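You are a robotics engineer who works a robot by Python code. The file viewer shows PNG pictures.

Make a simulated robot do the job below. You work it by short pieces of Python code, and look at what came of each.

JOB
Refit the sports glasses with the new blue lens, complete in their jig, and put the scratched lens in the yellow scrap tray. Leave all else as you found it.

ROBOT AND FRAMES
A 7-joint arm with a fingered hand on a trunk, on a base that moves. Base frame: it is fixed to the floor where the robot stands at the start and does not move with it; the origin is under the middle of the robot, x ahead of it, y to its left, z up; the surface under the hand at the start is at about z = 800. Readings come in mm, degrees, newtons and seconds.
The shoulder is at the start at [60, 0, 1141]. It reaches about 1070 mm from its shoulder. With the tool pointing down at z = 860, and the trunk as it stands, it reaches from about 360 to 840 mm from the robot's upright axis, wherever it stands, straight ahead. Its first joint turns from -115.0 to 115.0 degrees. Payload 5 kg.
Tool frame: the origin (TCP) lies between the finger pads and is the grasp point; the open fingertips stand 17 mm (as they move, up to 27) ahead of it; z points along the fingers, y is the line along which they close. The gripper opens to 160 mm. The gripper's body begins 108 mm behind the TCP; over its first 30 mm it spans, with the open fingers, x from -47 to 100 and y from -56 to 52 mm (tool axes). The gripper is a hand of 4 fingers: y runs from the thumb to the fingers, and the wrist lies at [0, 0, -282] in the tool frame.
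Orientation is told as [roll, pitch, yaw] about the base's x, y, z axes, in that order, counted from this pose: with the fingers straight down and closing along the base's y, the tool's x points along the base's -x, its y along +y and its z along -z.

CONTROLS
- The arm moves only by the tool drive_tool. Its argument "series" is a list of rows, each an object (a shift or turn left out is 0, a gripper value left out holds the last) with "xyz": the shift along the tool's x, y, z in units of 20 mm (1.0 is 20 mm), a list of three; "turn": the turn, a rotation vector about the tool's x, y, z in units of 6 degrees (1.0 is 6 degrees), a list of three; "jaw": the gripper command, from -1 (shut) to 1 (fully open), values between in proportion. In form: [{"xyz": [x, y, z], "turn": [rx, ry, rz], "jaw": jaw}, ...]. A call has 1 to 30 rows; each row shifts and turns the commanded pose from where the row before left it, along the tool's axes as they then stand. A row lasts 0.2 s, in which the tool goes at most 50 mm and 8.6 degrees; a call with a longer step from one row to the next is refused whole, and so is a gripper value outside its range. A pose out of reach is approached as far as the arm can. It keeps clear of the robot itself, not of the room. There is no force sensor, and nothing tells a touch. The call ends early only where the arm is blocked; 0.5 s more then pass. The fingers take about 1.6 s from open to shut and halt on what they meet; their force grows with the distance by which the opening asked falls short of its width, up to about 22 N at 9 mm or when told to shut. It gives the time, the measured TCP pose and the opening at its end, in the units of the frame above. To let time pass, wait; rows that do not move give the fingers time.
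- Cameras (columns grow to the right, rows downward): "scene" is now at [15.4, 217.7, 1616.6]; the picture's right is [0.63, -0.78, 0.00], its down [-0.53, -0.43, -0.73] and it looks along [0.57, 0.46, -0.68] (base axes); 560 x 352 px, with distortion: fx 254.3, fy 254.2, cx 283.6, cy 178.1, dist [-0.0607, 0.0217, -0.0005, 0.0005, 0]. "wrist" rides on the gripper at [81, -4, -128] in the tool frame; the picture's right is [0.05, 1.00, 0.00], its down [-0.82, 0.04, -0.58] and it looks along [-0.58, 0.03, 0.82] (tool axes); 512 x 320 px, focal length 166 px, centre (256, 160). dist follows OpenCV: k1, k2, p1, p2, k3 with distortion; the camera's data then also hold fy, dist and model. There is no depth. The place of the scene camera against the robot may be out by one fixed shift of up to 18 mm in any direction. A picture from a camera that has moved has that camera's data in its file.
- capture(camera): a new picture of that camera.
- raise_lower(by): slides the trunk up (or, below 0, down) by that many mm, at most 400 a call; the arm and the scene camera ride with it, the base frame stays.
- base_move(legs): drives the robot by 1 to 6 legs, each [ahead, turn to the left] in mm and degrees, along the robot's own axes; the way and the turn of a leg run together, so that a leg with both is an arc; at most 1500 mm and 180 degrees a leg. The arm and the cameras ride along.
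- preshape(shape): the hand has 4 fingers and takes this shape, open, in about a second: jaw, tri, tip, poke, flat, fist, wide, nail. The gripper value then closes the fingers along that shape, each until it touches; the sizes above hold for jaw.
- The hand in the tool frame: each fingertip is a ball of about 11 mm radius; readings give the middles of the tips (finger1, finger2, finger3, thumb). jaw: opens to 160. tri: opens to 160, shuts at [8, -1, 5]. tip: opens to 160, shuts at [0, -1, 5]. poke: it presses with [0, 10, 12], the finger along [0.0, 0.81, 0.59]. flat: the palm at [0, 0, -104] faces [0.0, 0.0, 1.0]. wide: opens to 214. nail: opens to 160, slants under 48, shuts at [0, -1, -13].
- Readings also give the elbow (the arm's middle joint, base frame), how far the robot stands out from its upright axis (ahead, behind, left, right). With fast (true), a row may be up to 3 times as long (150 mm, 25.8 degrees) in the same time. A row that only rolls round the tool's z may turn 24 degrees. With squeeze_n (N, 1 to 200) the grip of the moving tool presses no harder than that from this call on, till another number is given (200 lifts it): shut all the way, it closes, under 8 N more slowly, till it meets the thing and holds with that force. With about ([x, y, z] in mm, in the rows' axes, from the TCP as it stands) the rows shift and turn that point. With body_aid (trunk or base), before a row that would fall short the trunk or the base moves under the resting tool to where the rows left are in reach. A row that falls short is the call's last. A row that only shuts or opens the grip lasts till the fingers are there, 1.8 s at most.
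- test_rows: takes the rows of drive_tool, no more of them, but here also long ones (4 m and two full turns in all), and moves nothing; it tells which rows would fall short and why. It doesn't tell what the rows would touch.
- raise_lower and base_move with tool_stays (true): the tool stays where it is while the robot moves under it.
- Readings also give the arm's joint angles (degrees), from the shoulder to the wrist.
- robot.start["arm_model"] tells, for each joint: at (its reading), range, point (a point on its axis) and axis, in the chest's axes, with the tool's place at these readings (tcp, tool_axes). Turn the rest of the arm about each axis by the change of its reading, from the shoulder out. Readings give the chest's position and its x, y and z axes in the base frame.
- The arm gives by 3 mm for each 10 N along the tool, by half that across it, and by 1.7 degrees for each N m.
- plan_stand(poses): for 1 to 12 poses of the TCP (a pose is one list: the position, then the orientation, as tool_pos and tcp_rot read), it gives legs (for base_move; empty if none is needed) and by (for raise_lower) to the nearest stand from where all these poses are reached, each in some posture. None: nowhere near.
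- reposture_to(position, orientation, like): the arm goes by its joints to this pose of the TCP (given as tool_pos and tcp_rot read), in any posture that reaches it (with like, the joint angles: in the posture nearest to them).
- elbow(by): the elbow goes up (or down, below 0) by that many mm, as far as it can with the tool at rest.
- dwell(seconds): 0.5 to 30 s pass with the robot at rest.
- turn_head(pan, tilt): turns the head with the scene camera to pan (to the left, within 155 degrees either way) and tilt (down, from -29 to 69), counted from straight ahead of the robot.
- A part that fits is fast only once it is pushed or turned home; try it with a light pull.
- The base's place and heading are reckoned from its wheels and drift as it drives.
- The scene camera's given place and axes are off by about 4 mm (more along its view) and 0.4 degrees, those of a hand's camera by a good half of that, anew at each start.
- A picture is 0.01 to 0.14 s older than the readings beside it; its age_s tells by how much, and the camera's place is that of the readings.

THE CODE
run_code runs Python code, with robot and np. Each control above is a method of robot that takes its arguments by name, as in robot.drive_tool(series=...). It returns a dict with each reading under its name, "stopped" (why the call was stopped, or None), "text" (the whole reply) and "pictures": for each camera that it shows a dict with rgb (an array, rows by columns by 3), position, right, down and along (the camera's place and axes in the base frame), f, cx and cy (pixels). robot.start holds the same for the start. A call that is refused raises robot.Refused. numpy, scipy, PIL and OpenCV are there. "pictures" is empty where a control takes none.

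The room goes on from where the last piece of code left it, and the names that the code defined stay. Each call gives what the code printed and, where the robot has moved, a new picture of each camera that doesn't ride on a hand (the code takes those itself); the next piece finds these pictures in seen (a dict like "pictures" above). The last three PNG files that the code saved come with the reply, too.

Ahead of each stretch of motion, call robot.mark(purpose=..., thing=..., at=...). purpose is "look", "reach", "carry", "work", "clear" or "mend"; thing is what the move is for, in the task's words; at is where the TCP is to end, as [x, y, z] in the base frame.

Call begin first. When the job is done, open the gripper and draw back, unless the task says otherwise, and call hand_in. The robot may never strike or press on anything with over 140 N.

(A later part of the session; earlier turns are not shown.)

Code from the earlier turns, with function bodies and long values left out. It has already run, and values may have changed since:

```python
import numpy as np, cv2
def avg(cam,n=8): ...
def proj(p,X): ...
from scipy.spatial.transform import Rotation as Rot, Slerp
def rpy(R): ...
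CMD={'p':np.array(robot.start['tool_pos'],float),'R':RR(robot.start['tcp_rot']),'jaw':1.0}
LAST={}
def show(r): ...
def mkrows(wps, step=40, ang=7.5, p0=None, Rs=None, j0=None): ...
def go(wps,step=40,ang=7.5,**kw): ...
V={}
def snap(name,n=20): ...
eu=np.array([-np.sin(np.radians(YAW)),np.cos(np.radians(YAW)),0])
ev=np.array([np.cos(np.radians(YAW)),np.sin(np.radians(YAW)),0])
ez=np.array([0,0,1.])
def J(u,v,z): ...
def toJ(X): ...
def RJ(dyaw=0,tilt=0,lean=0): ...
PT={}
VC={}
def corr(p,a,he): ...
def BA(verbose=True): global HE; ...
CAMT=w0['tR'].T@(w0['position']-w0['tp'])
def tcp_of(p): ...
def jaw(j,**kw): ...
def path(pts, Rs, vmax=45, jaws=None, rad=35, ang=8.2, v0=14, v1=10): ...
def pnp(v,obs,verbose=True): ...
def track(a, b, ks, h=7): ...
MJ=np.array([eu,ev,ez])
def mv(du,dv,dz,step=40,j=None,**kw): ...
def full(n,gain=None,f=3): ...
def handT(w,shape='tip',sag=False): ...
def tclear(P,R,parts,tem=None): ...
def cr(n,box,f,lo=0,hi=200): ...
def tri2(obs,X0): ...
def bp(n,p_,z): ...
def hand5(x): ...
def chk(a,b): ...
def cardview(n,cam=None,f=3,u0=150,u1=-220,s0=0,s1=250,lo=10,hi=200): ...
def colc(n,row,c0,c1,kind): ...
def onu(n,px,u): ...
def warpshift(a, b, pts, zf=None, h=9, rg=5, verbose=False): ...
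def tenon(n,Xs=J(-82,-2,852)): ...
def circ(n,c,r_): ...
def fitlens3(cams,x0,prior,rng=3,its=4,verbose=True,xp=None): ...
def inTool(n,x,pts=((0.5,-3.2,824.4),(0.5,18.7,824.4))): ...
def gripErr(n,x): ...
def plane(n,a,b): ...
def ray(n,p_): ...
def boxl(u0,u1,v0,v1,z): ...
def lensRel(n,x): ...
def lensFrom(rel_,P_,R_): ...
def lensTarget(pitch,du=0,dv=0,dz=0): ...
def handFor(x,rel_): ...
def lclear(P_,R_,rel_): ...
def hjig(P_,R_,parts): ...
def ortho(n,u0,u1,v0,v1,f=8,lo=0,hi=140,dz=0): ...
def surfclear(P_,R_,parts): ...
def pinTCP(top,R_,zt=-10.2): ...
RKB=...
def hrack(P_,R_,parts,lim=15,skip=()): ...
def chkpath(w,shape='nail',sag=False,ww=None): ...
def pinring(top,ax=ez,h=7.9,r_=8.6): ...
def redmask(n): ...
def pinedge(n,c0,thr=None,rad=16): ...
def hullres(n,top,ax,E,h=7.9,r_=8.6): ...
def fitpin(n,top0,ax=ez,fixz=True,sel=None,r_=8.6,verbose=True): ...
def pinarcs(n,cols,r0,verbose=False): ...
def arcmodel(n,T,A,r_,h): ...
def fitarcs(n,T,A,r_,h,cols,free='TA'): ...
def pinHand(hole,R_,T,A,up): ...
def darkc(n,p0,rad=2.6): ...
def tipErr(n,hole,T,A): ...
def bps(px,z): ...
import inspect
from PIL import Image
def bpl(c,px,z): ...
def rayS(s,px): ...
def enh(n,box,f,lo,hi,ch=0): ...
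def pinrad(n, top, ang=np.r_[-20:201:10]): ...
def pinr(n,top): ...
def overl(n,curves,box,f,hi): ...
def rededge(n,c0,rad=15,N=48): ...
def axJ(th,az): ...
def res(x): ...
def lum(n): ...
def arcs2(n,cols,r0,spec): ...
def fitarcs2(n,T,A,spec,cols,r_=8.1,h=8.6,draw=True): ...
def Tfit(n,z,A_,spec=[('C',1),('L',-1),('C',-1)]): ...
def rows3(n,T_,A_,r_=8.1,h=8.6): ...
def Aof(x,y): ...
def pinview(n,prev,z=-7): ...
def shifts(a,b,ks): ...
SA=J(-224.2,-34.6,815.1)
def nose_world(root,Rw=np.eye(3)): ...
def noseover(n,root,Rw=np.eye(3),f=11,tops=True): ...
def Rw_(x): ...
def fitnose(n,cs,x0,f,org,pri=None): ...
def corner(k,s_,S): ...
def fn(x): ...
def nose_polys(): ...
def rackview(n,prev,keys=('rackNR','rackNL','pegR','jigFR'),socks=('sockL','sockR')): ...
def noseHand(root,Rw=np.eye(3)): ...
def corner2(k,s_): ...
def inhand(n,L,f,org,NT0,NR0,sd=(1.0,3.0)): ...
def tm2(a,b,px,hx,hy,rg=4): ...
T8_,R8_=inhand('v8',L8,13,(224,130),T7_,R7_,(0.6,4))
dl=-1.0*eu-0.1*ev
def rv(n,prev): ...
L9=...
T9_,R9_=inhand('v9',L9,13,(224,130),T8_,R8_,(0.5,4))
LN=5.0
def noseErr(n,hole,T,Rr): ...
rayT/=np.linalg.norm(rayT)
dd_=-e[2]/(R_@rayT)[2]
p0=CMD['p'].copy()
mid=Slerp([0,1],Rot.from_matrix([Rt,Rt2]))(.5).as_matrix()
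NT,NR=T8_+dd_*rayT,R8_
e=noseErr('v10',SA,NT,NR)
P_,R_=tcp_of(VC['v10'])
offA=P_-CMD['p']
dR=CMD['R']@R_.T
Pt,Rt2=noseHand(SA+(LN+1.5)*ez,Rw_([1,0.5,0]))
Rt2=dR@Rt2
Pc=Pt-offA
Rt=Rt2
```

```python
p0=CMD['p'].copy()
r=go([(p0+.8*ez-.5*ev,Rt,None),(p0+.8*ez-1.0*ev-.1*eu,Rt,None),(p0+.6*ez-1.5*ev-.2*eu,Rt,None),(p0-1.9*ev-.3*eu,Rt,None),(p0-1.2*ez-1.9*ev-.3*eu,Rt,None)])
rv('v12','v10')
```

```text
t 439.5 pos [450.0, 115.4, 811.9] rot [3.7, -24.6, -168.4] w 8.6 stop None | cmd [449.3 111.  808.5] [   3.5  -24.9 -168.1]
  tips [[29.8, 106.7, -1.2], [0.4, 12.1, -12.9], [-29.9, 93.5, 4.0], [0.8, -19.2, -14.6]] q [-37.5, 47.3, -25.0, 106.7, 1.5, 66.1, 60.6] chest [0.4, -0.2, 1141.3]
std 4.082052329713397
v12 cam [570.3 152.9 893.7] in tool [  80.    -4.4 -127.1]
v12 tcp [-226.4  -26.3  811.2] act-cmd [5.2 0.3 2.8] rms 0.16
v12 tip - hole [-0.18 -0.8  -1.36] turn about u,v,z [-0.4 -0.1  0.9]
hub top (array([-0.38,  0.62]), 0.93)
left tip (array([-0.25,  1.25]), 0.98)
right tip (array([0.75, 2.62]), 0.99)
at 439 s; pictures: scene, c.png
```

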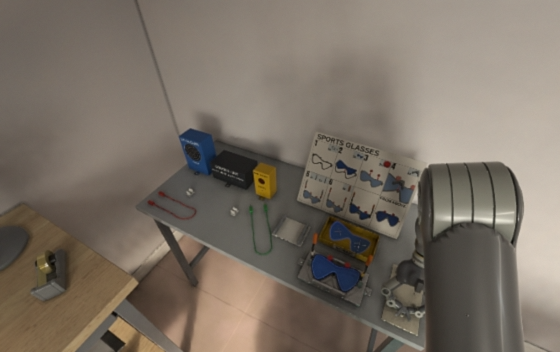

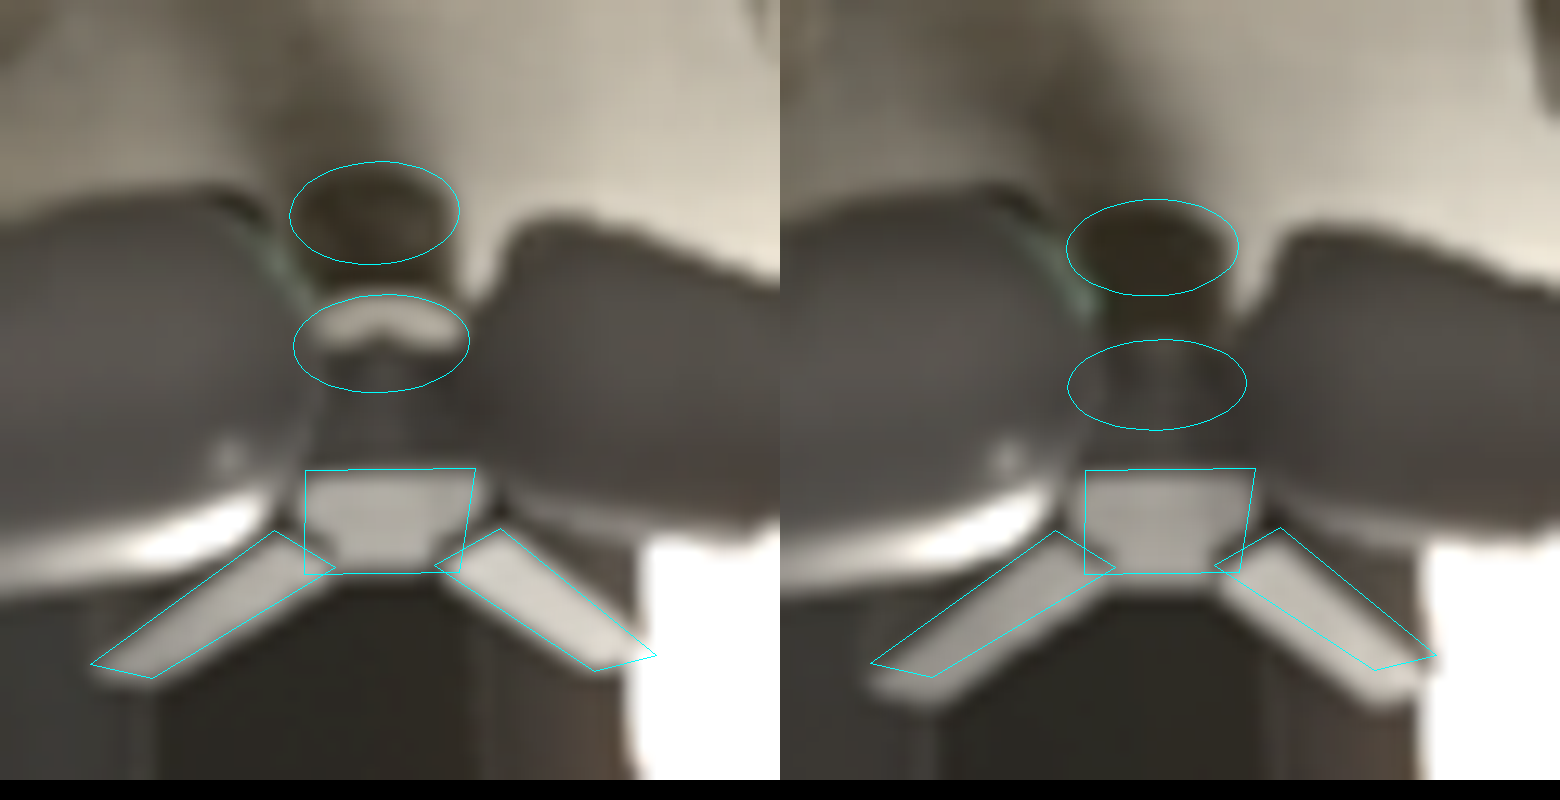

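```python
p0=CMD['p'].copy()
r=go([(p0+4*ez,Rt,None),(p0+7.5*ez-0.8*ev,Rt,None)])
rv('v13','v8')
A=Image.new('RGB',(1560,1300)); A.paste(cr('v13',(224,130,284,190),13,0,190),(0,0)); A.paste(cr('v13',(238,138,268,172),26,20,170),(780,0)); A.save('/tmp/d.png')
g=(V['v7']['rgb'].astype(float).mean(2)/255)**2.2; print((g[154:160,247:260]*1000).round().astype(int))
```

```text
t 440.1 pos [447.1, 114.5, 816.4] rot [3.7, -24.6, -168.4] w 8.3 stop None | cmd [448.5 110.9 816. ] [   3.5  -24.9 -168.1]
  tips [[29.8, 106.7, -1.2], [0.4, 12.1, -12.9], [-29.9, 93.5, 4.0], [0.8, -19.2, -14.6]] q [-37.7, 46.5, -25.2, 107.1, 1.1, 66.4, 60.6] chest [0.3, -0.3, 1141.2]
std 3.4595113596579514
v13 cam [570.6 152.5 899.2] in tool [  82.5   -4.1 -129.4]
v13 tcp [-227.   -27.6  815. ] act-cmd [ 4.6 -0.2 -0.9] rms 0.26
v13 tip - hole [-0.76 -2.09  2.4 ] turn about u,v,z [-0.5  0.   0.8]
hub top (array([-0.62,  0.38]), 0.98)
left tip (array([ 0.12, -0.12]), 0.99)
right tip (array([0.5, 1. ]), 0.99)
[[ 59 164 216 231 231 241 265 273 274 269 308 347 282]
 [ 38 105 158 180 188 199 207 218 221 202 226 247 148]
 [ 20  32  45  51  55  60  63  67  68  59  63  68  34]
 [ 15  11   7   6   8  11  13  12  10   7   6   6   7]
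 [ 16  14   8   7   9  12  14  13  10   7   5   5   7]
 [ 16  17  10   8  10  13  15  14  11   8   6   5   7]]
at 440 s; pictures: scene, c.png, d.png
```

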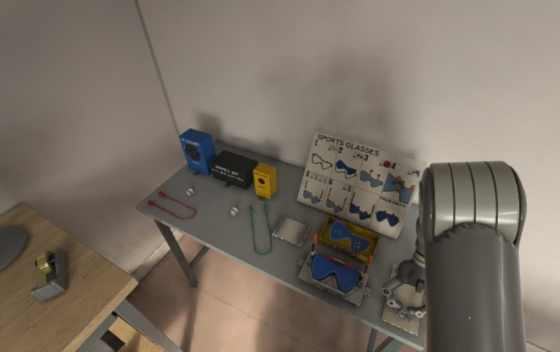

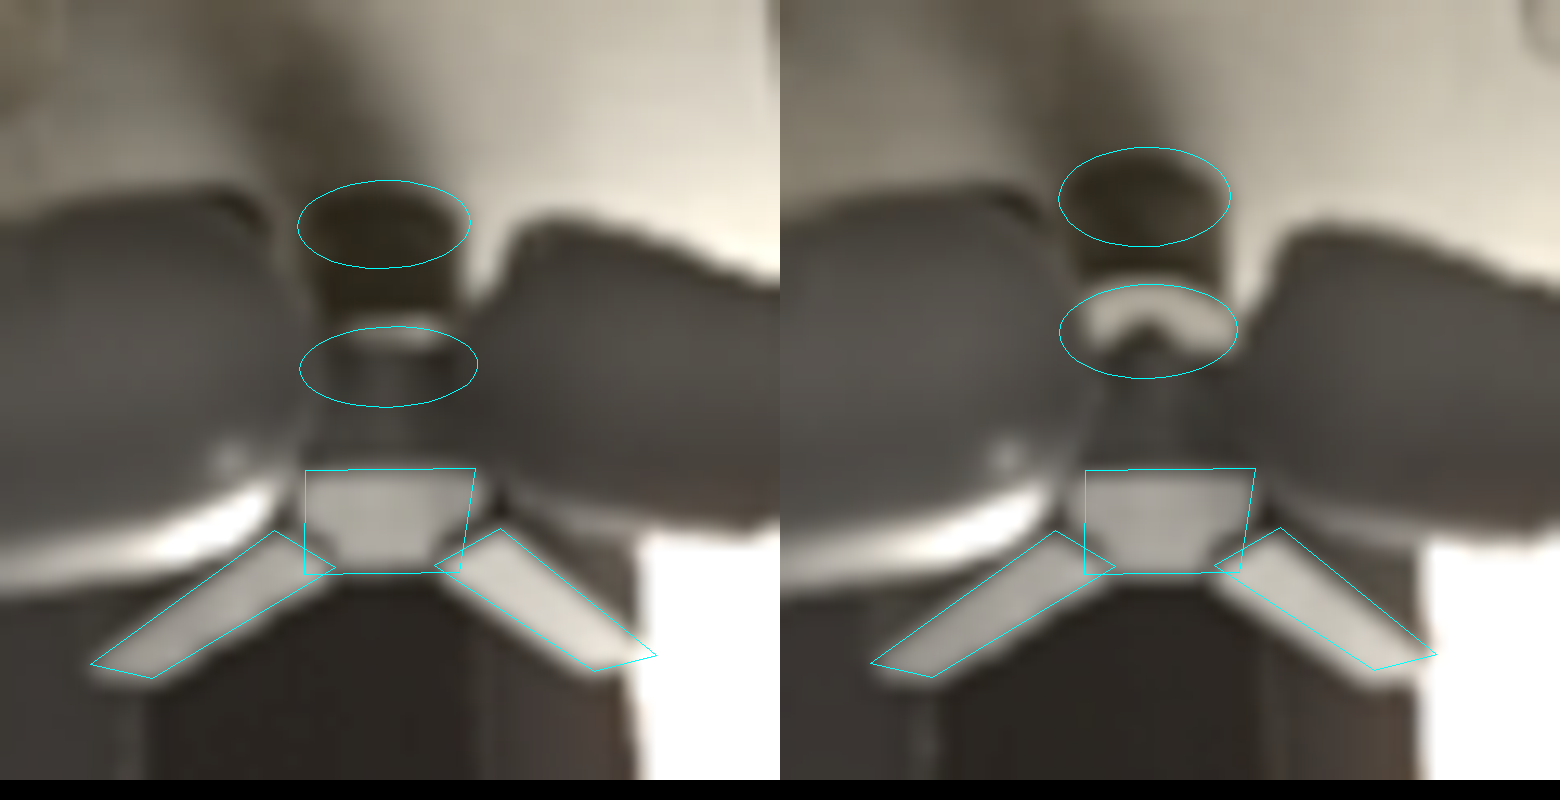

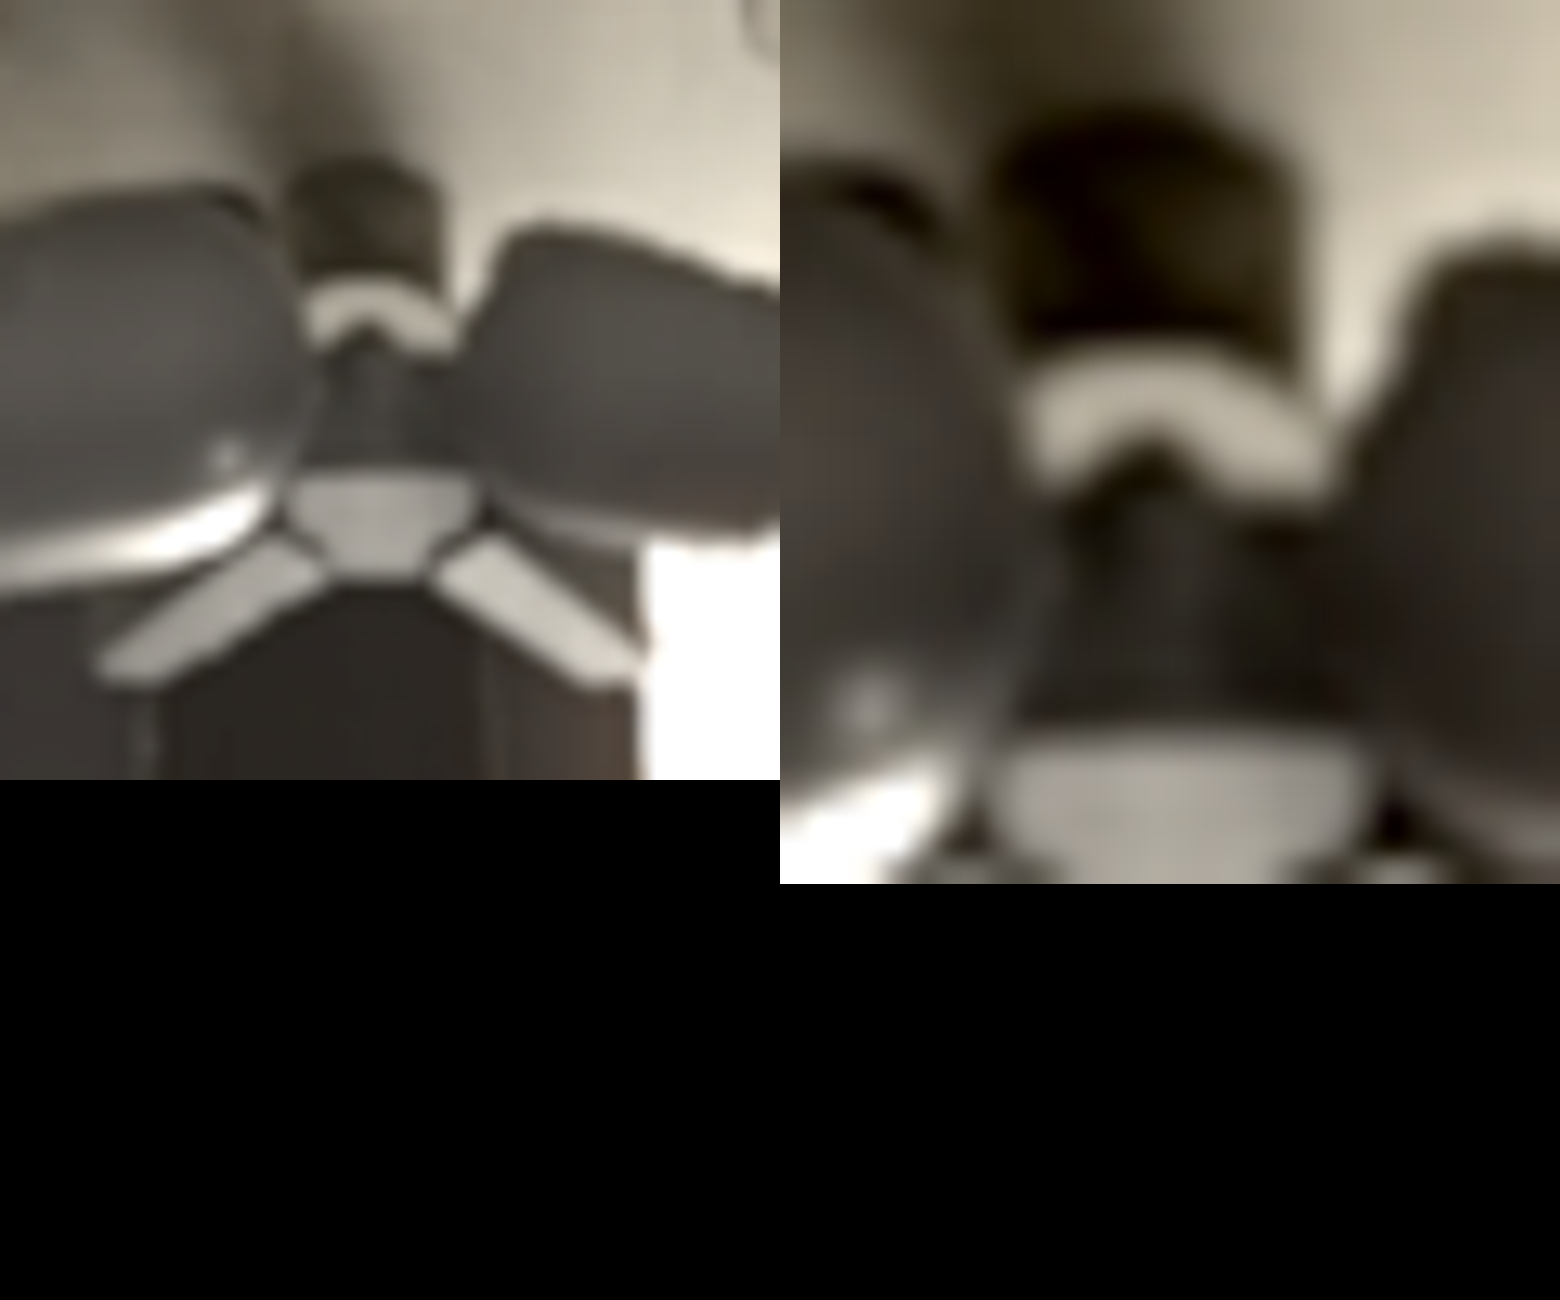

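```python
L13=[((382,472),'atc',1),((382,352),'abc',1),((383,577),'bk',1),((92,666),'ot',1),((146,682),'it',1),((598,686),'it',-1),((270,532),'rot',1),((496,534),'rot',-1)]
NT,NR=inhand('v13',L13,13,(224,130),T8_,R8_,(0.6,3)); LN=5.7; noseErr('v13',SA,NT,NR)
P_,R_=tcp_of(VC['v13']); dR=CMD['R']@R_.T; offA=4.9*eu+0.1*ev+0.5*ez
Pd,Rd=noseHand(J(-224,59,802.7+5.5+2.0),Rw_([0,15,0])); print(toJ(Pd).round(1),rpy(Rd).round(1))
RKB['pegL']=((-198,46,802),(-194,50,812)); RKB['pegR']=((-254,46,802),(-250,50,812))
print(hrack(Pd,Rd,handT(10,'nail',True),skip=('nose',)),hrack(Pd,Rd,handT(30,'nail',True),skip=('nose',)))
Rd=dR@Rd; Pc=Pd-offA; p0=CMD['p'].copy(); pj=toJ(Pc)
w=path([p0+14*ez,J(pj[0],pj[1],829),Pc+8*ez,Pc+2*ez],[(.2,Rt),(.75,Rd)],vmax=25,rad=15,v0=8,v1=4)
for x in w: print(toJ(x[0]+offA).round(0),hrack(x[0]+offA,x[1],handT(10,'nail',True),lim=8,skip=('nose',)))
rows,_,_,_=mkrows(w,ang=8.5); t=robot.test_rows(series=rows)['text']; print(len(rows),t[:100])
```

```text
v13 shift [-0.27  0.01 -0.2 ] turn [-1.8 -0.7 -0.1] rms px 0.16
v13 tip - hole [-0.84 -1.12  2.65] turn about u,v,z [ 0.3 -1.6  1.7]
[-226.1   69.   804.1] [   1.6   -9.2 -169.4]
{'thumb': ('plate', 2.7), 'f2': ('plate', 2.9), 'f1': ('table', 14.7)} {'thumb': ('plate', 2.4), 'f2': ('plate', 3.2), 'f1': ('table', 14.7)}
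[-227.  -27.  824.] {}
[-227.  -16.  830.] {}
[-226.    7.  830.] {}
[-226.   32.  830.] {}
[-226.   57.  829.] {}
[-226.   69.  821.] {}
[-226.   69.  811.] {'thumb': ('sqL', 5.5)}
[-226.   69.  806.] {'thumb': ('plate', 4.7), 'f2': ('plate', 4.8)}
8 every row is in reach
fingertips at the last pose, as now bent (base frame): [[592.0, 36.0, 806.0],
at 440 s; pictures: scene
```

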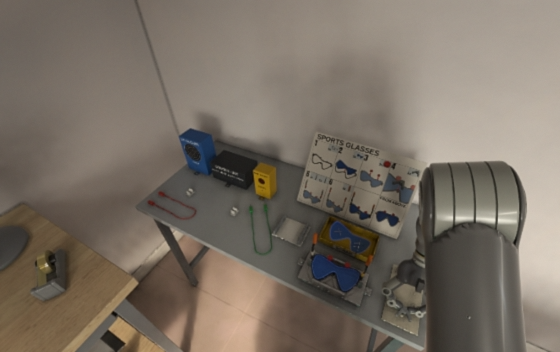

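```python
print(CMD, np.round(toJ(CMD),1))
for x in w: print(np.round(toJ(x[0]),1), x[2:] )
print(Pc, toJ(Pc))
import inspect
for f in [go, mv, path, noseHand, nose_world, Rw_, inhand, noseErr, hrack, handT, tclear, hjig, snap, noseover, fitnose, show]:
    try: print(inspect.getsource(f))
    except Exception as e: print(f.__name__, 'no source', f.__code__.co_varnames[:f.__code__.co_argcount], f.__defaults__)
print(NT,NR)
```

```text
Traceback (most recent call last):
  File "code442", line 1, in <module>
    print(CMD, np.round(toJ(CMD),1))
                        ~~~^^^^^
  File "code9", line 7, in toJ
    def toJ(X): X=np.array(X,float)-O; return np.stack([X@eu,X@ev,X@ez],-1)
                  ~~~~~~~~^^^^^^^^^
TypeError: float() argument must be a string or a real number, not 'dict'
at 440 s; pictures: none, as the robot has not moved
```

```python
print(CMD)
for x in w: print(np.round(toJ(x[0]),1), x[2:] )
print(Pc, toJ(Pc))
import inspect
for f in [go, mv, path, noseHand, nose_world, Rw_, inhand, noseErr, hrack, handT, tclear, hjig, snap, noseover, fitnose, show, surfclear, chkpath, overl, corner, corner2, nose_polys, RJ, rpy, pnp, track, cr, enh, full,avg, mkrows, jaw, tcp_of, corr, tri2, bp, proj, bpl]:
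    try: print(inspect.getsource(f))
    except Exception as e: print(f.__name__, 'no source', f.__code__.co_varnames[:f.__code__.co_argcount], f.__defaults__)
print(NT,NR)
```

```text
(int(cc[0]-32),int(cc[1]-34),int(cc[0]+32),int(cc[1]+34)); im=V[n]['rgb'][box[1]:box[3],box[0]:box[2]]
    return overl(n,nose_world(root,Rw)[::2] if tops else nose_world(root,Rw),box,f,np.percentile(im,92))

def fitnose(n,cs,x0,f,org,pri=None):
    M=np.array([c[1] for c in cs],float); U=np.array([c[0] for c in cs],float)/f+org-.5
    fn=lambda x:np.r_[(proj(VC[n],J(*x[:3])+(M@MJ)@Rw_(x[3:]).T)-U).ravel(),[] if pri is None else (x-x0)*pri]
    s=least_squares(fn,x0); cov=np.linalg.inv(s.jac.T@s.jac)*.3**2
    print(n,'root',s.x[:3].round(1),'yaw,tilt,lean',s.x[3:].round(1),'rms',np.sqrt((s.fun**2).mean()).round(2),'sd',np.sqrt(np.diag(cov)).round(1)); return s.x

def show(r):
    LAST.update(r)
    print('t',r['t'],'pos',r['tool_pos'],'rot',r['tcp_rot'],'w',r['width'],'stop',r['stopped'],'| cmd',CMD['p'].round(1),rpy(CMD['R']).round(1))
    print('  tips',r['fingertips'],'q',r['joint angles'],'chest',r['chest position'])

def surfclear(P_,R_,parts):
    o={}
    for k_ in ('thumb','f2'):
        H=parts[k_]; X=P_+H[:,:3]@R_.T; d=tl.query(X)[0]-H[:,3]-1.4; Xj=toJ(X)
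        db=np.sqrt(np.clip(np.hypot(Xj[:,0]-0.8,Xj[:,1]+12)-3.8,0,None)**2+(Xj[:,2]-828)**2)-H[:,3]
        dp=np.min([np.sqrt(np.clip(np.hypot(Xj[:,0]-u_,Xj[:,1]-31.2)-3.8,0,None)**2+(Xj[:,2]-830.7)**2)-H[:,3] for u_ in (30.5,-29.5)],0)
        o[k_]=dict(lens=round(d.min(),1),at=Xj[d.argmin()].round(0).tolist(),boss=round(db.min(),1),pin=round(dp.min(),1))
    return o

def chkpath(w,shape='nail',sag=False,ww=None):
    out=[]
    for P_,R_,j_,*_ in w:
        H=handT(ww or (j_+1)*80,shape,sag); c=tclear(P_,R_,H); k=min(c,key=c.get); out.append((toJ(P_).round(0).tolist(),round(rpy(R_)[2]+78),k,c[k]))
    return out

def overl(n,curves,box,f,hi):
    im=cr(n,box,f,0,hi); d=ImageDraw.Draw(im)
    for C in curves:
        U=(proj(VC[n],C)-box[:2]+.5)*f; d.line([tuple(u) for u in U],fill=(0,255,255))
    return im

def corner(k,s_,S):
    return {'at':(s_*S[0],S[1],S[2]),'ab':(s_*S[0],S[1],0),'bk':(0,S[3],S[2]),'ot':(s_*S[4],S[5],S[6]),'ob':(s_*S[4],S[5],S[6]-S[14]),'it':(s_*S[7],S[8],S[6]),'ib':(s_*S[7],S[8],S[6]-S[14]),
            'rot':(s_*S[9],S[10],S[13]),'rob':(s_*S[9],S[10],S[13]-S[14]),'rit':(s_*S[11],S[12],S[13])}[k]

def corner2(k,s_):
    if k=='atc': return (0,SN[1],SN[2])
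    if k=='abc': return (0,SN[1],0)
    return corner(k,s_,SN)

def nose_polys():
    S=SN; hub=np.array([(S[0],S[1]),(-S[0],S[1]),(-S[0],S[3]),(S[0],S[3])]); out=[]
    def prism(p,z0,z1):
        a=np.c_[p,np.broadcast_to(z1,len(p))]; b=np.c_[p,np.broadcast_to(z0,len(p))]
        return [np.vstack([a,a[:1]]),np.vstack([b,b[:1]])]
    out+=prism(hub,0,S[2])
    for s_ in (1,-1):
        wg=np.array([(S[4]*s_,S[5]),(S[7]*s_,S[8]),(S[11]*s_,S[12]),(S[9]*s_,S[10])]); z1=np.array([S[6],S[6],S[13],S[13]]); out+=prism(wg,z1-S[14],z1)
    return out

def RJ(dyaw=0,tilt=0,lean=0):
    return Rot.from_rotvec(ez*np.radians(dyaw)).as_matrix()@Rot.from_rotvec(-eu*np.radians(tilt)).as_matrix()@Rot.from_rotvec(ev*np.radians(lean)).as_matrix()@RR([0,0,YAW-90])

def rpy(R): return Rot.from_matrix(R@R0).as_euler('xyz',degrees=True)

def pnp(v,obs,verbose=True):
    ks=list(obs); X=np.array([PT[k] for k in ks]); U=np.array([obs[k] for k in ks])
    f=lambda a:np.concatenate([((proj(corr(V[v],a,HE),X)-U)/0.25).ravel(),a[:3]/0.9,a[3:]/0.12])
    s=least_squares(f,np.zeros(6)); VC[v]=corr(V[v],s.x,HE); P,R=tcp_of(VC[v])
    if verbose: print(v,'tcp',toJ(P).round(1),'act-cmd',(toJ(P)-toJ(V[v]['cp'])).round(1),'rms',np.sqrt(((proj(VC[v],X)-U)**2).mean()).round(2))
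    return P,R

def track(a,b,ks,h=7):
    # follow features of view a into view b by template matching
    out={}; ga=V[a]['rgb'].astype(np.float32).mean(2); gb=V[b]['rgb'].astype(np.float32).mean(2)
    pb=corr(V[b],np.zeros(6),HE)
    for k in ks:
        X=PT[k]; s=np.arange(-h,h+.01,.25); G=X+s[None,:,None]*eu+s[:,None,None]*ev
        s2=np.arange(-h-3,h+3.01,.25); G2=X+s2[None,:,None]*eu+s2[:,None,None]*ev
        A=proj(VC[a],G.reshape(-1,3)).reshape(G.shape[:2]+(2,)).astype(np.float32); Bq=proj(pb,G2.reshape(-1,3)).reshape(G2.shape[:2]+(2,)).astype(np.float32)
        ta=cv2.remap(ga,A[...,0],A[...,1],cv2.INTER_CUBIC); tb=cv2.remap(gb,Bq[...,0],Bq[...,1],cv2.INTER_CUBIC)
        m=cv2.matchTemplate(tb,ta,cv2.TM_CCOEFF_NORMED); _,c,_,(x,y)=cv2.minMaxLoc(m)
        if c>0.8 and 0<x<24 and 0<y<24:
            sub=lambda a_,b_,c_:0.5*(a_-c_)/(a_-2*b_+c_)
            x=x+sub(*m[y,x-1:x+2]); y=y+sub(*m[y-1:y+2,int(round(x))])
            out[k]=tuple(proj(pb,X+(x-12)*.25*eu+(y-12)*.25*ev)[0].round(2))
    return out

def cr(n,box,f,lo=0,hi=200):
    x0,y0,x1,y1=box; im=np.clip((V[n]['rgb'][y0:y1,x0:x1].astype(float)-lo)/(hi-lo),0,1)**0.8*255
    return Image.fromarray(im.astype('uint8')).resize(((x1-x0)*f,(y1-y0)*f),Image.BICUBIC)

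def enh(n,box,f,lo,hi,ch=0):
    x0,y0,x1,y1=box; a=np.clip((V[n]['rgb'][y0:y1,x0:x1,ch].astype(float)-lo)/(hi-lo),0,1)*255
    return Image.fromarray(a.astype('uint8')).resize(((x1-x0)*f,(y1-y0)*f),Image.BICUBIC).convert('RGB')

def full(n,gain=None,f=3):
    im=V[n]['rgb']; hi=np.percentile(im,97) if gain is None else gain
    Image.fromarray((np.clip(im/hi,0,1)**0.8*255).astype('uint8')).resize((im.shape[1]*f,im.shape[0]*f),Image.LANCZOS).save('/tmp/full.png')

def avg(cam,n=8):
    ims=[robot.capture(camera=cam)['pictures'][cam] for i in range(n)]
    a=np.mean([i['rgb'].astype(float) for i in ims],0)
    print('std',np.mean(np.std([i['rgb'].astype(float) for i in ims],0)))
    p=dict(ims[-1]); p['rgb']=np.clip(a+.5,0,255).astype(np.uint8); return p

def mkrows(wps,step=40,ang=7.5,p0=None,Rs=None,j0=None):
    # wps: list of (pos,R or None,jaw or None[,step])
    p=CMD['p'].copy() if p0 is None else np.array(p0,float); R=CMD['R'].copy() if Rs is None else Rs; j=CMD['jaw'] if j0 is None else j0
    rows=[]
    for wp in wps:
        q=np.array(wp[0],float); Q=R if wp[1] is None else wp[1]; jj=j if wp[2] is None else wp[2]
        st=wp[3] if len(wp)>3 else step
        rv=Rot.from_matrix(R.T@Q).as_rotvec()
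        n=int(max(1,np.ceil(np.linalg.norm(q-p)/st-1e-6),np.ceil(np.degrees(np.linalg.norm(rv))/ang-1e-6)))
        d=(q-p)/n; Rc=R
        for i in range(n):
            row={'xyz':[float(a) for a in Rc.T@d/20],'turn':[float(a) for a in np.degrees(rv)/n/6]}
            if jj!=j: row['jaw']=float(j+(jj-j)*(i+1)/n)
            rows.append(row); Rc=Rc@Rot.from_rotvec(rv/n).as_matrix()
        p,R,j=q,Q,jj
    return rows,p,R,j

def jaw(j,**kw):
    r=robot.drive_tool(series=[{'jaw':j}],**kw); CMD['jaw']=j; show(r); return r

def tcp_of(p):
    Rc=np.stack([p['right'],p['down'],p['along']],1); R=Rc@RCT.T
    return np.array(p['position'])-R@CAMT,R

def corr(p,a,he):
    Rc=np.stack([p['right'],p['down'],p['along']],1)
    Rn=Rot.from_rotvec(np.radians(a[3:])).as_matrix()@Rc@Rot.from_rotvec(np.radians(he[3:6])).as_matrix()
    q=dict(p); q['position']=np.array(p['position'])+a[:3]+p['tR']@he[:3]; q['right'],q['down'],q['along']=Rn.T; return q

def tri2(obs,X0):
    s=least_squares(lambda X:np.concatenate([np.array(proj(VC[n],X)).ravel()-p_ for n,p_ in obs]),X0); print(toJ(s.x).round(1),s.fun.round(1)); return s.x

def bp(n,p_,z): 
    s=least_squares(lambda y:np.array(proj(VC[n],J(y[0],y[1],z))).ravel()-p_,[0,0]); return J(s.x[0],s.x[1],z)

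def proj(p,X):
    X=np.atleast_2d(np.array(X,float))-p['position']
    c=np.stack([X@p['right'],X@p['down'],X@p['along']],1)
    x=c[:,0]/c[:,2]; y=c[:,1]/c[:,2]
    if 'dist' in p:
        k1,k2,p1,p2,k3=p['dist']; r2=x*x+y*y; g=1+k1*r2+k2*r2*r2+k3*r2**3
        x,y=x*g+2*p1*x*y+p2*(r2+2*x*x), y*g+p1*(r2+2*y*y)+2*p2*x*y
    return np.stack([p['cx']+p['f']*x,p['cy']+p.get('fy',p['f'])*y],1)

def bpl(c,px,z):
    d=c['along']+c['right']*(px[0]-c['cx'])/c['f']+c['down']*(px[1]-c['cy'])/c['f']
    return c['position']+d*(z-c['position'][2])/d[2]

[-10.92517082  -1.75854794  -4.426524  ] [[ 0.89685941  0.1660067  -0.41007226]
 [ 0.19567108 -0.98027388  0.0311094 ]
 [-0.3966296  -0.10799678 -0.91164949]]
at 440 s; pictures: none, as the robot has not moved
```

```python
print(CMD)
for x in w: print(np.round(toJ(x[0]),1), x[2:] )
print(Pc, toJ(Pc))
```

```text
{'p': array([448.47896043, 110.87199867, 815.95770952]), 'R': array([[ 0.88741605,  0.23124915, -0.39877864],
       [ 0.18668122, -0.97168699, -0.14695812],
       [-0.42193031,  0.05607319, -0.9052711 ]]), 'jaw': -1}
[-231.6  -27.2  823.9] (None, 50)
[-231.5  -16.   829.7] (None, 50)
[-231.4    7.1  829.6] (None, 50)
[-231.2   32.1  829.4] (None, 50)
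[-231.1   57.1  829. ] (None, 50)
[-231.    68.9  820.3] (None, 50)
[-231.    68.9  810.4] (None, 50)
[-231.    68.9  805.6] (None, 50)
[542.56187426 131.45750096 803.62977933] [-231.02347615   68.93580546  803.62977933]
at 440 s; pictures: none, as the robot has not moved
```

```python
robot.mark(purpose='mend',thing='nose piece',at=[float(x) for x in w[-1][0]])
r=go(w,ang=8.5)
snap('x1',30); VC['x1']=corr(V['x1'],np.zeros(6),HE); full('x1')
print(toJ(LAST['tool_pos']))
```

```text
t 442.2 pos [541.7, 135.8, 806.3] rot [1.2, -9.6, -168.9] w 8.3 stop None | cmd [542.6 131.5 805.6] [   1.4   -9.7 -169. ]
  tips [[29.8, 112.8, -3.8], [0.3, 12.0, -11.9], [-29.9, 107.0, -1.7], [-0.5, -19.0, -13.1]] q [-34.7, 46.9, -24.2, 102.6, 10.0, 53.5, 62.0] chest [0.4, -0.3, 1141.3]
std 3.778303776607303
x1 cam [637.3 161.  918.4] in tool [  78.6   -3.7 -127.1]
[-226.5966774    68.99562154  806.3       ]
at 442 s; pictures: scene, full.png
```

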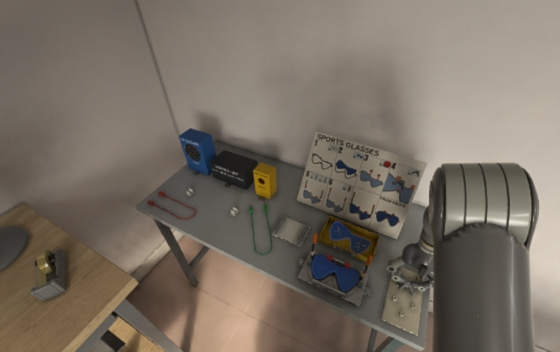

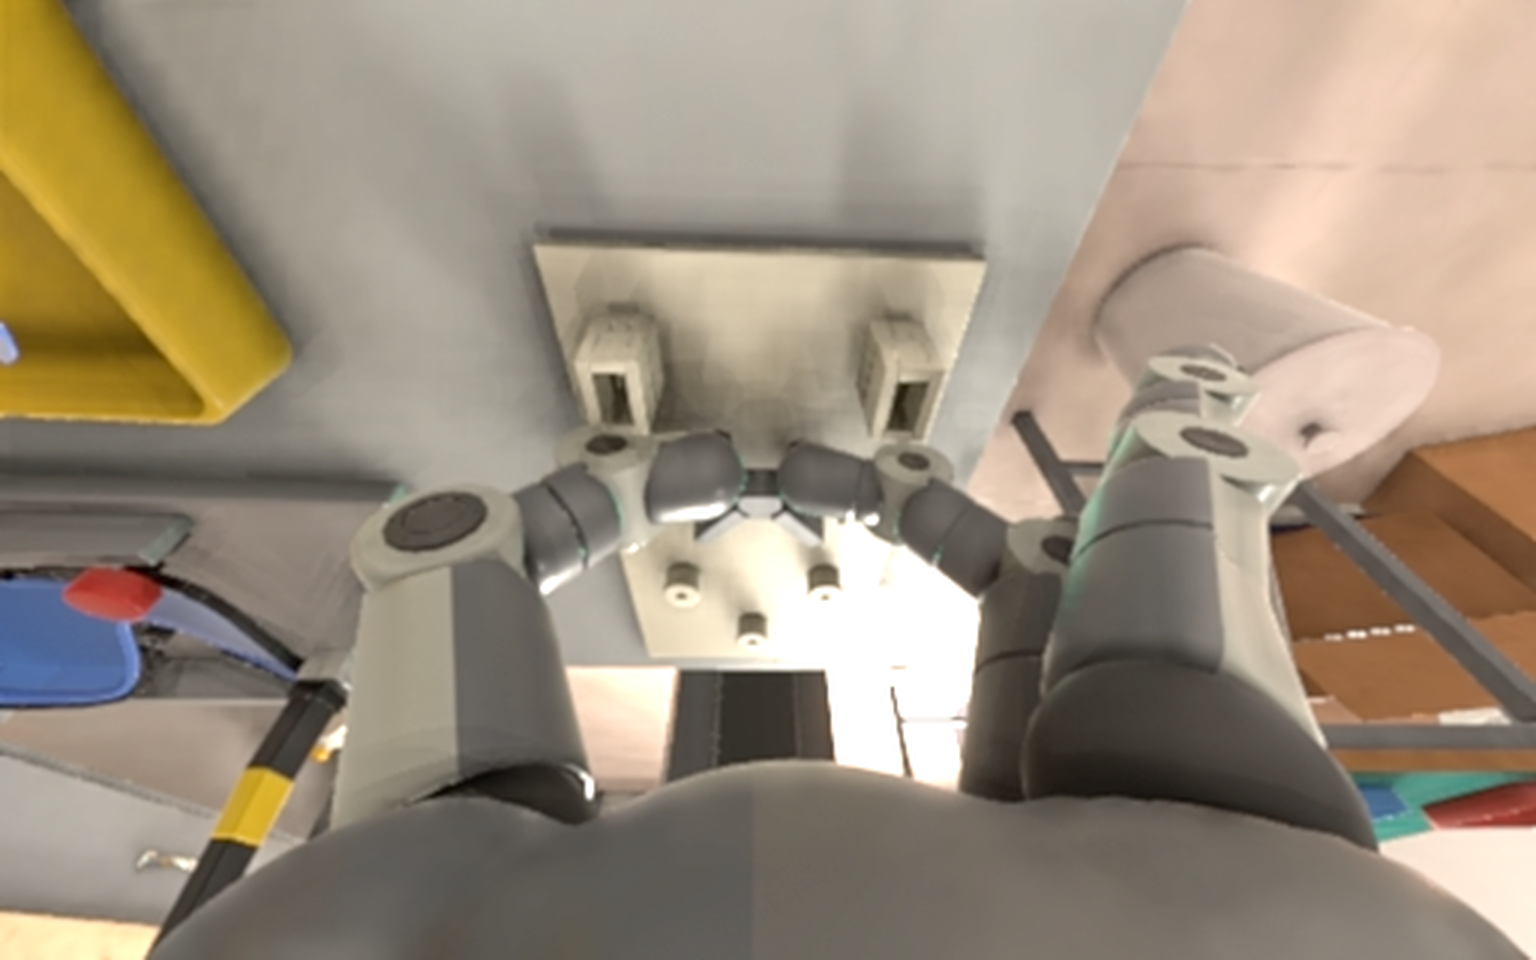

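```python
print([k for k in PT if 'rack' in k or 'sock' in k or 'peg' in k or 'rect' in k])
for k in PT:
    if 'rack' in k or 'sock' in k or 'peg' in k or 'rect' in k: print(k,toJ(PT[k]).round(1),(proj(VC['x1'],PT[k])[0]).round(1))
P_,R_=tcp_of(VC['x1']); root=P_+R_@NT; Rw=R_@NR
print(toJ(P_),toJ(root), MJ@np.degrees(Rot.from_matrix(Rw).as_rotvec()))
overl('x1',nose_world(root,Rw),(205,130,305,225),10,230).save('/tmp/a.png')
cr('x1',(205,130,305,225),10,0,255).save('/tmp/b.png')
```

```text
['rectL', 'rectR', 'sockA', 'sockL', 'sockR', 'rackFL', 'rackNL', 'rectLc', 'rectRc', 'rackNR', 'pegR', 'k_rackNL', 'pegL', 'pegR2']
rectL [-190.7  102.   826.5] [203.4 130.6]
rectR [-258.2  101.7  826.6] [304.  133.6]
sockA [-224.2  -34.6  815.1] [250.8 213.7]
sockL [-195.9    2.6  815.2] [226.4 197.9]
sockR [-252.     1.9  815.2] [275.5 198.8]
rackFL [-172.6  126.9  803. ] [176.1  77.4]
rackNL [-172.6  -72.3  802.1] [216.1 217.4]
rectLc [-184.2  112.7  826. ] [189.9 115.5]
rectRc [-248.8  108.1  828.9] [292.6 127.2]
rackNR [-275.5  -72.   804.3] [284.3 219.2]
pegR [-251.9   48.1  809. ] [280.5 167.7]
k_rackNL [-167.6  -70.1  802.5] [212.6 217. ]
pegL [-195.4   43.7  811. ] [222.7 171.2]
pegR2 [-253.2   44.5  811. ] [281.5 171.6]
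[-226.53571778   65.86658209  805.22834076] [-224.52558792   55.85094295  811.37048956] [-14.67057617   0.4573043    0.34630845]
at 442 s; pictures: a.png, b.png
```

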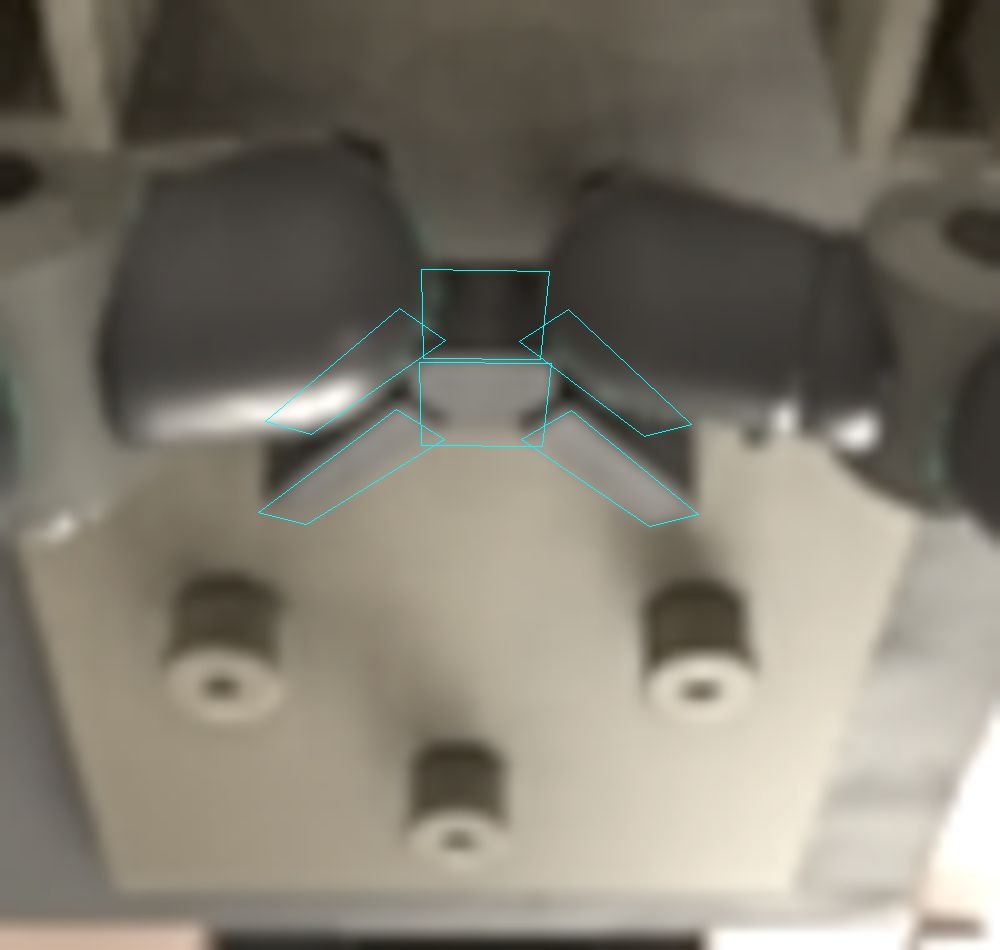

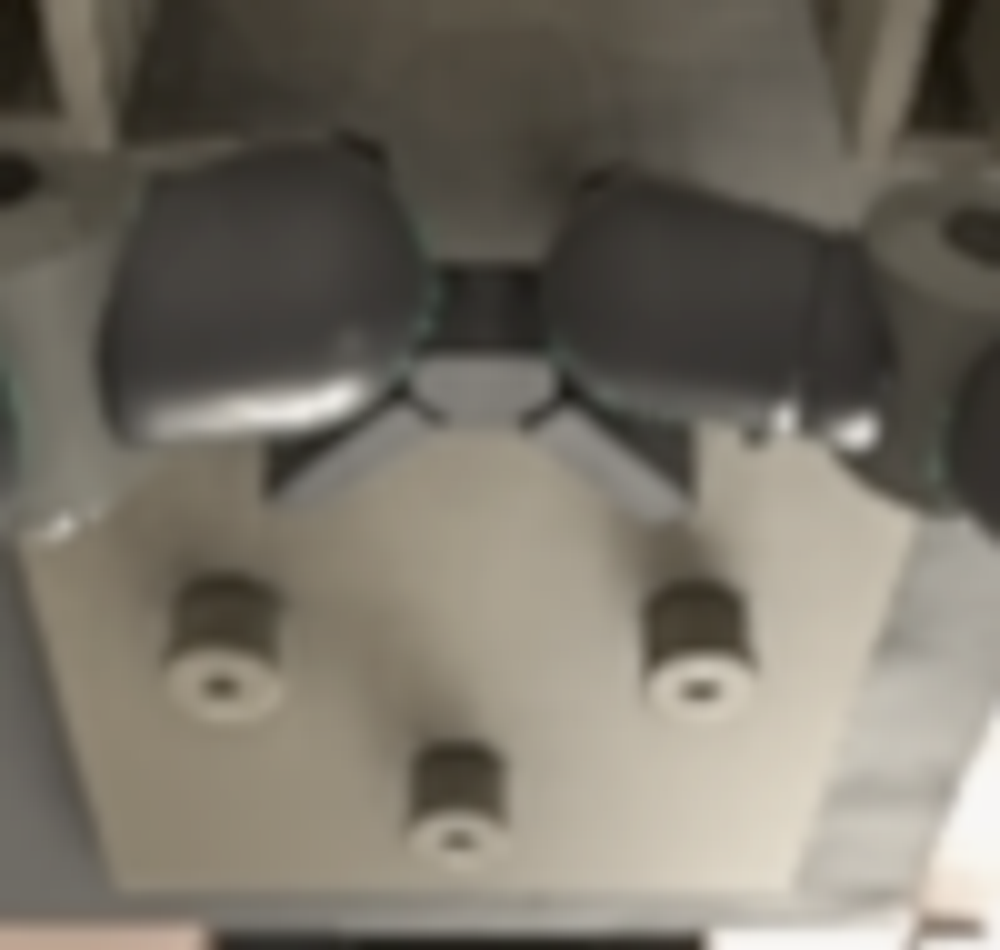

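```python
ob={'sockL':darkc('x1',(205+220/10-.5,130+687/10-.5),2.6),'sockR':darkc('x1',(205+700/10-.5,130+691/10-.5),2.6),'sockA':darkc('x1',(205+458/10-.5,130+840/10-.5),2.4)}
print(ob)
ob['rackFL']=(533/3-.5,245/3-.5); ob['rackNL']=(205+118/10-.5,130+890/10-.5)
P_,R_=pnp('x1',ob); print({k:(np.array(v)-proj(VC['x1'],PT[k])[0]).round(2) for k,v in ob.items()})
root=P_+R_@NT; Rw=R_@NR
print(toJ(P_),toJ(root), MJ@np.degrees(Rot.from_matrix(Rw).as_rotvec()))
print('lowest', min(toJ(c)[:,2].min() for c in nose_world(root,Rw)), toJ(root-LN*Rw@ez))
print(hrack(P_,R_,handT(26,'nail',True),skip=('nose',)))
```

```text
{'sockL': array([226.64131321, 198.2056812 ]), 'sockR': array([274.56558801, 198.64131731]), 'sockA': array([250.36329894, 213.61346744])}
x1 tcp [-227.    68.5  806.5] act-cmd [ 4.  -0.4  0.9] rms 0.33
{'sockL': array([ 0.27, -0.14]), 'sockR': array([-0.26, -0.42]), 'sockA': array([-0.15, -0.3 ]), 'rackFL': array([0.03, 0.16]), 'rackNL': array([0.05, 0.8 ])}
[-227.00737375   68.51103358  806.50996012] [-224.96921165   58.48624421  812.62789563] [-14.77908377   0.30160458   0.29574399]
lowest 806.5681218675505 [-224.93550684   59.94122347  807.11581856]
{'thumb': ('plate', 4.9), 'f2': ('plate', 5.4)}
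at 442 s; pictures: none, as the robot has not moved
```

```python
p_=CMD['p']-3.4*ez
robot.mark(purpose='mend',thing='nose piece',at=[float(x) for x in p_])
r=go([(p_,CMD['R'],None,2)])
r=go([(p_,CMD['R'],w_/80-1) for w_ in (12,16,20,25)])
snap('x2',30); VC['x2']=corr(V['x2'],np.zeros(6),HE)
cr('x2',(205,130,305,225),10,0,255).save('/tmp/b.png')
```

```text
t 442.8 pos [541.8, 134.8, 805.4] rot [1.2, -9.6, -168.9] w 8.8 stop None | cmd [542.6 131.5 802.2] [   1.4   -9.7 -169. ]
  tips [[29.8, 112.8, -3.8], [0.3, 12.0, -11.9], [-29.1, 110.0, -3.9], [0.5, -19.2, -14.2]] q [-34.6, 47.2, -24.1, 102.5, 10.2, 53.3, 62.0] chest [0.3, -0.3, 1141.3]
t 444.9 pos [542.0, 134.6, 805.5] rot [1.1, -9.6, -168.9] w 27.1 stop None | cmd [542.6 131.5 802.2] [   1.4   -9.7 -169. ]
  tips [[30.2, 123.0, -13.5], [-0.1, 23.1, -11.0], [-29.7, 124.5, -13.6], [0.3, -29.2, -13.6]] q [-34.6, 47.1, -24.1, 102.5, 10.2, 53.3, 62.0] chest [0.3, -0.3, 1141.3]
std 3.663072052381757
x2 cam [640.6 160.5 917.3] in tool [  81.7   -4.  -127.3]
at 445 s; pictures: scene, b.png
```

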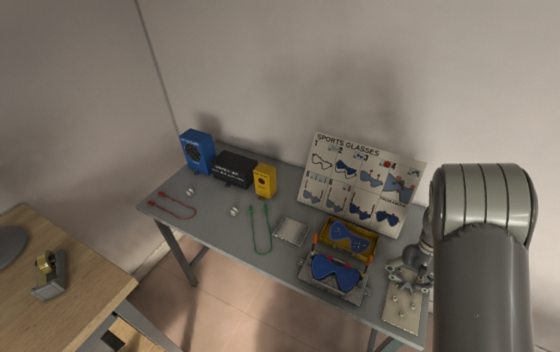

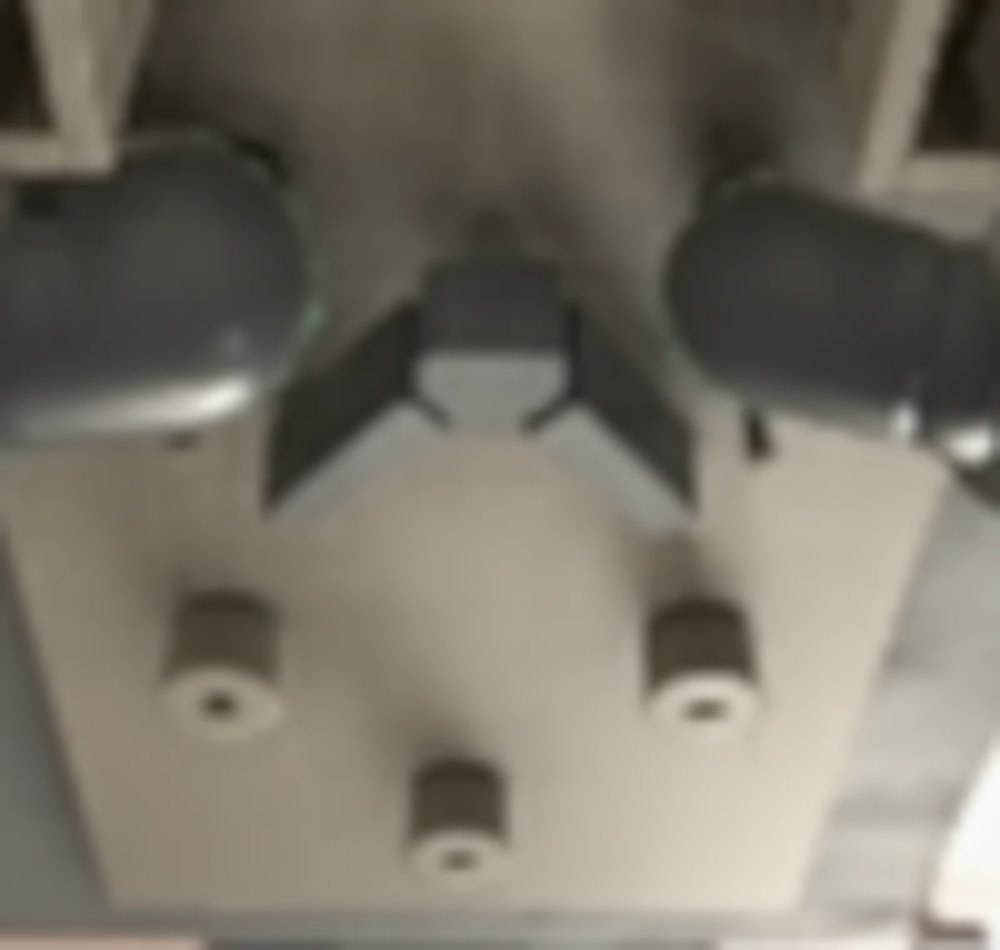

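```python
ob={'sockL':darkc('x2',(205+218/10-.5,130+704/10-.5),2.6),'sockR':darkc('x2',(205+703/10-.5,130+710/10-.5),2.6),'sockA':darkc('x2',(205+458/10-.5,130+860/10-.5),2.4)}
ob.update(track('x1','x2',['rackFL','rackNL','rectL','rectR']))
P_,R_=pnp('x2',ob); print({k:(np.array(v)-proj(VC['x2'],PT[k])[0]).round(2) for k,v in ob.items()})
L=[((422,354),corner2('at',1)),((565,354),corner2('at',-1)),((427,262),corner2('ab',1)),((556,262),corner2('ab',-1)),((265,510),corner2('ot',1)),((700,515),corner2('ot',-1)),((405,402),corner2('rot',1)),((580,403),corner2('rot',-1)),((300,530),corner2('it',1)),((660,536),corner2('it',-1))]
xN=fitnose('x2',L,np.array([-225,58.5,808.5,0,15,0.]),10,np.array([205,130]))
overl('x2',nose_world(J(*xN[:3]),Rw_(xN[3:])),(205,130,305,225),10,230).save('/tmp/a.png')
full('x2')
```

```text
x2 tcp [-227.    68.1  804. ] act-cmd [ 4.1 -0.8  1.8] rms 0.13
{'sockL': array([0.31, 0.07]), 'sockR': array([-0.11, -0.18]), 'sockA': array([-0.14,  0.1 ]), 'rackFL': array([-0.07, -0.  ]), 'rackNL': array([0.01, 0.19]), 'rectL': array([0.05, 0.03]), 'rectR': array([ 0.02, -0.14])}
x2 root [-225.4   59.6  811.1] yaw,tilt,lean [-0.4 12.9  0.5] rms 0.36 sd [0.1 0.8 0.7 0.3 0.5 0.5]
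at 445 s; pictures: a.png, full.png
```

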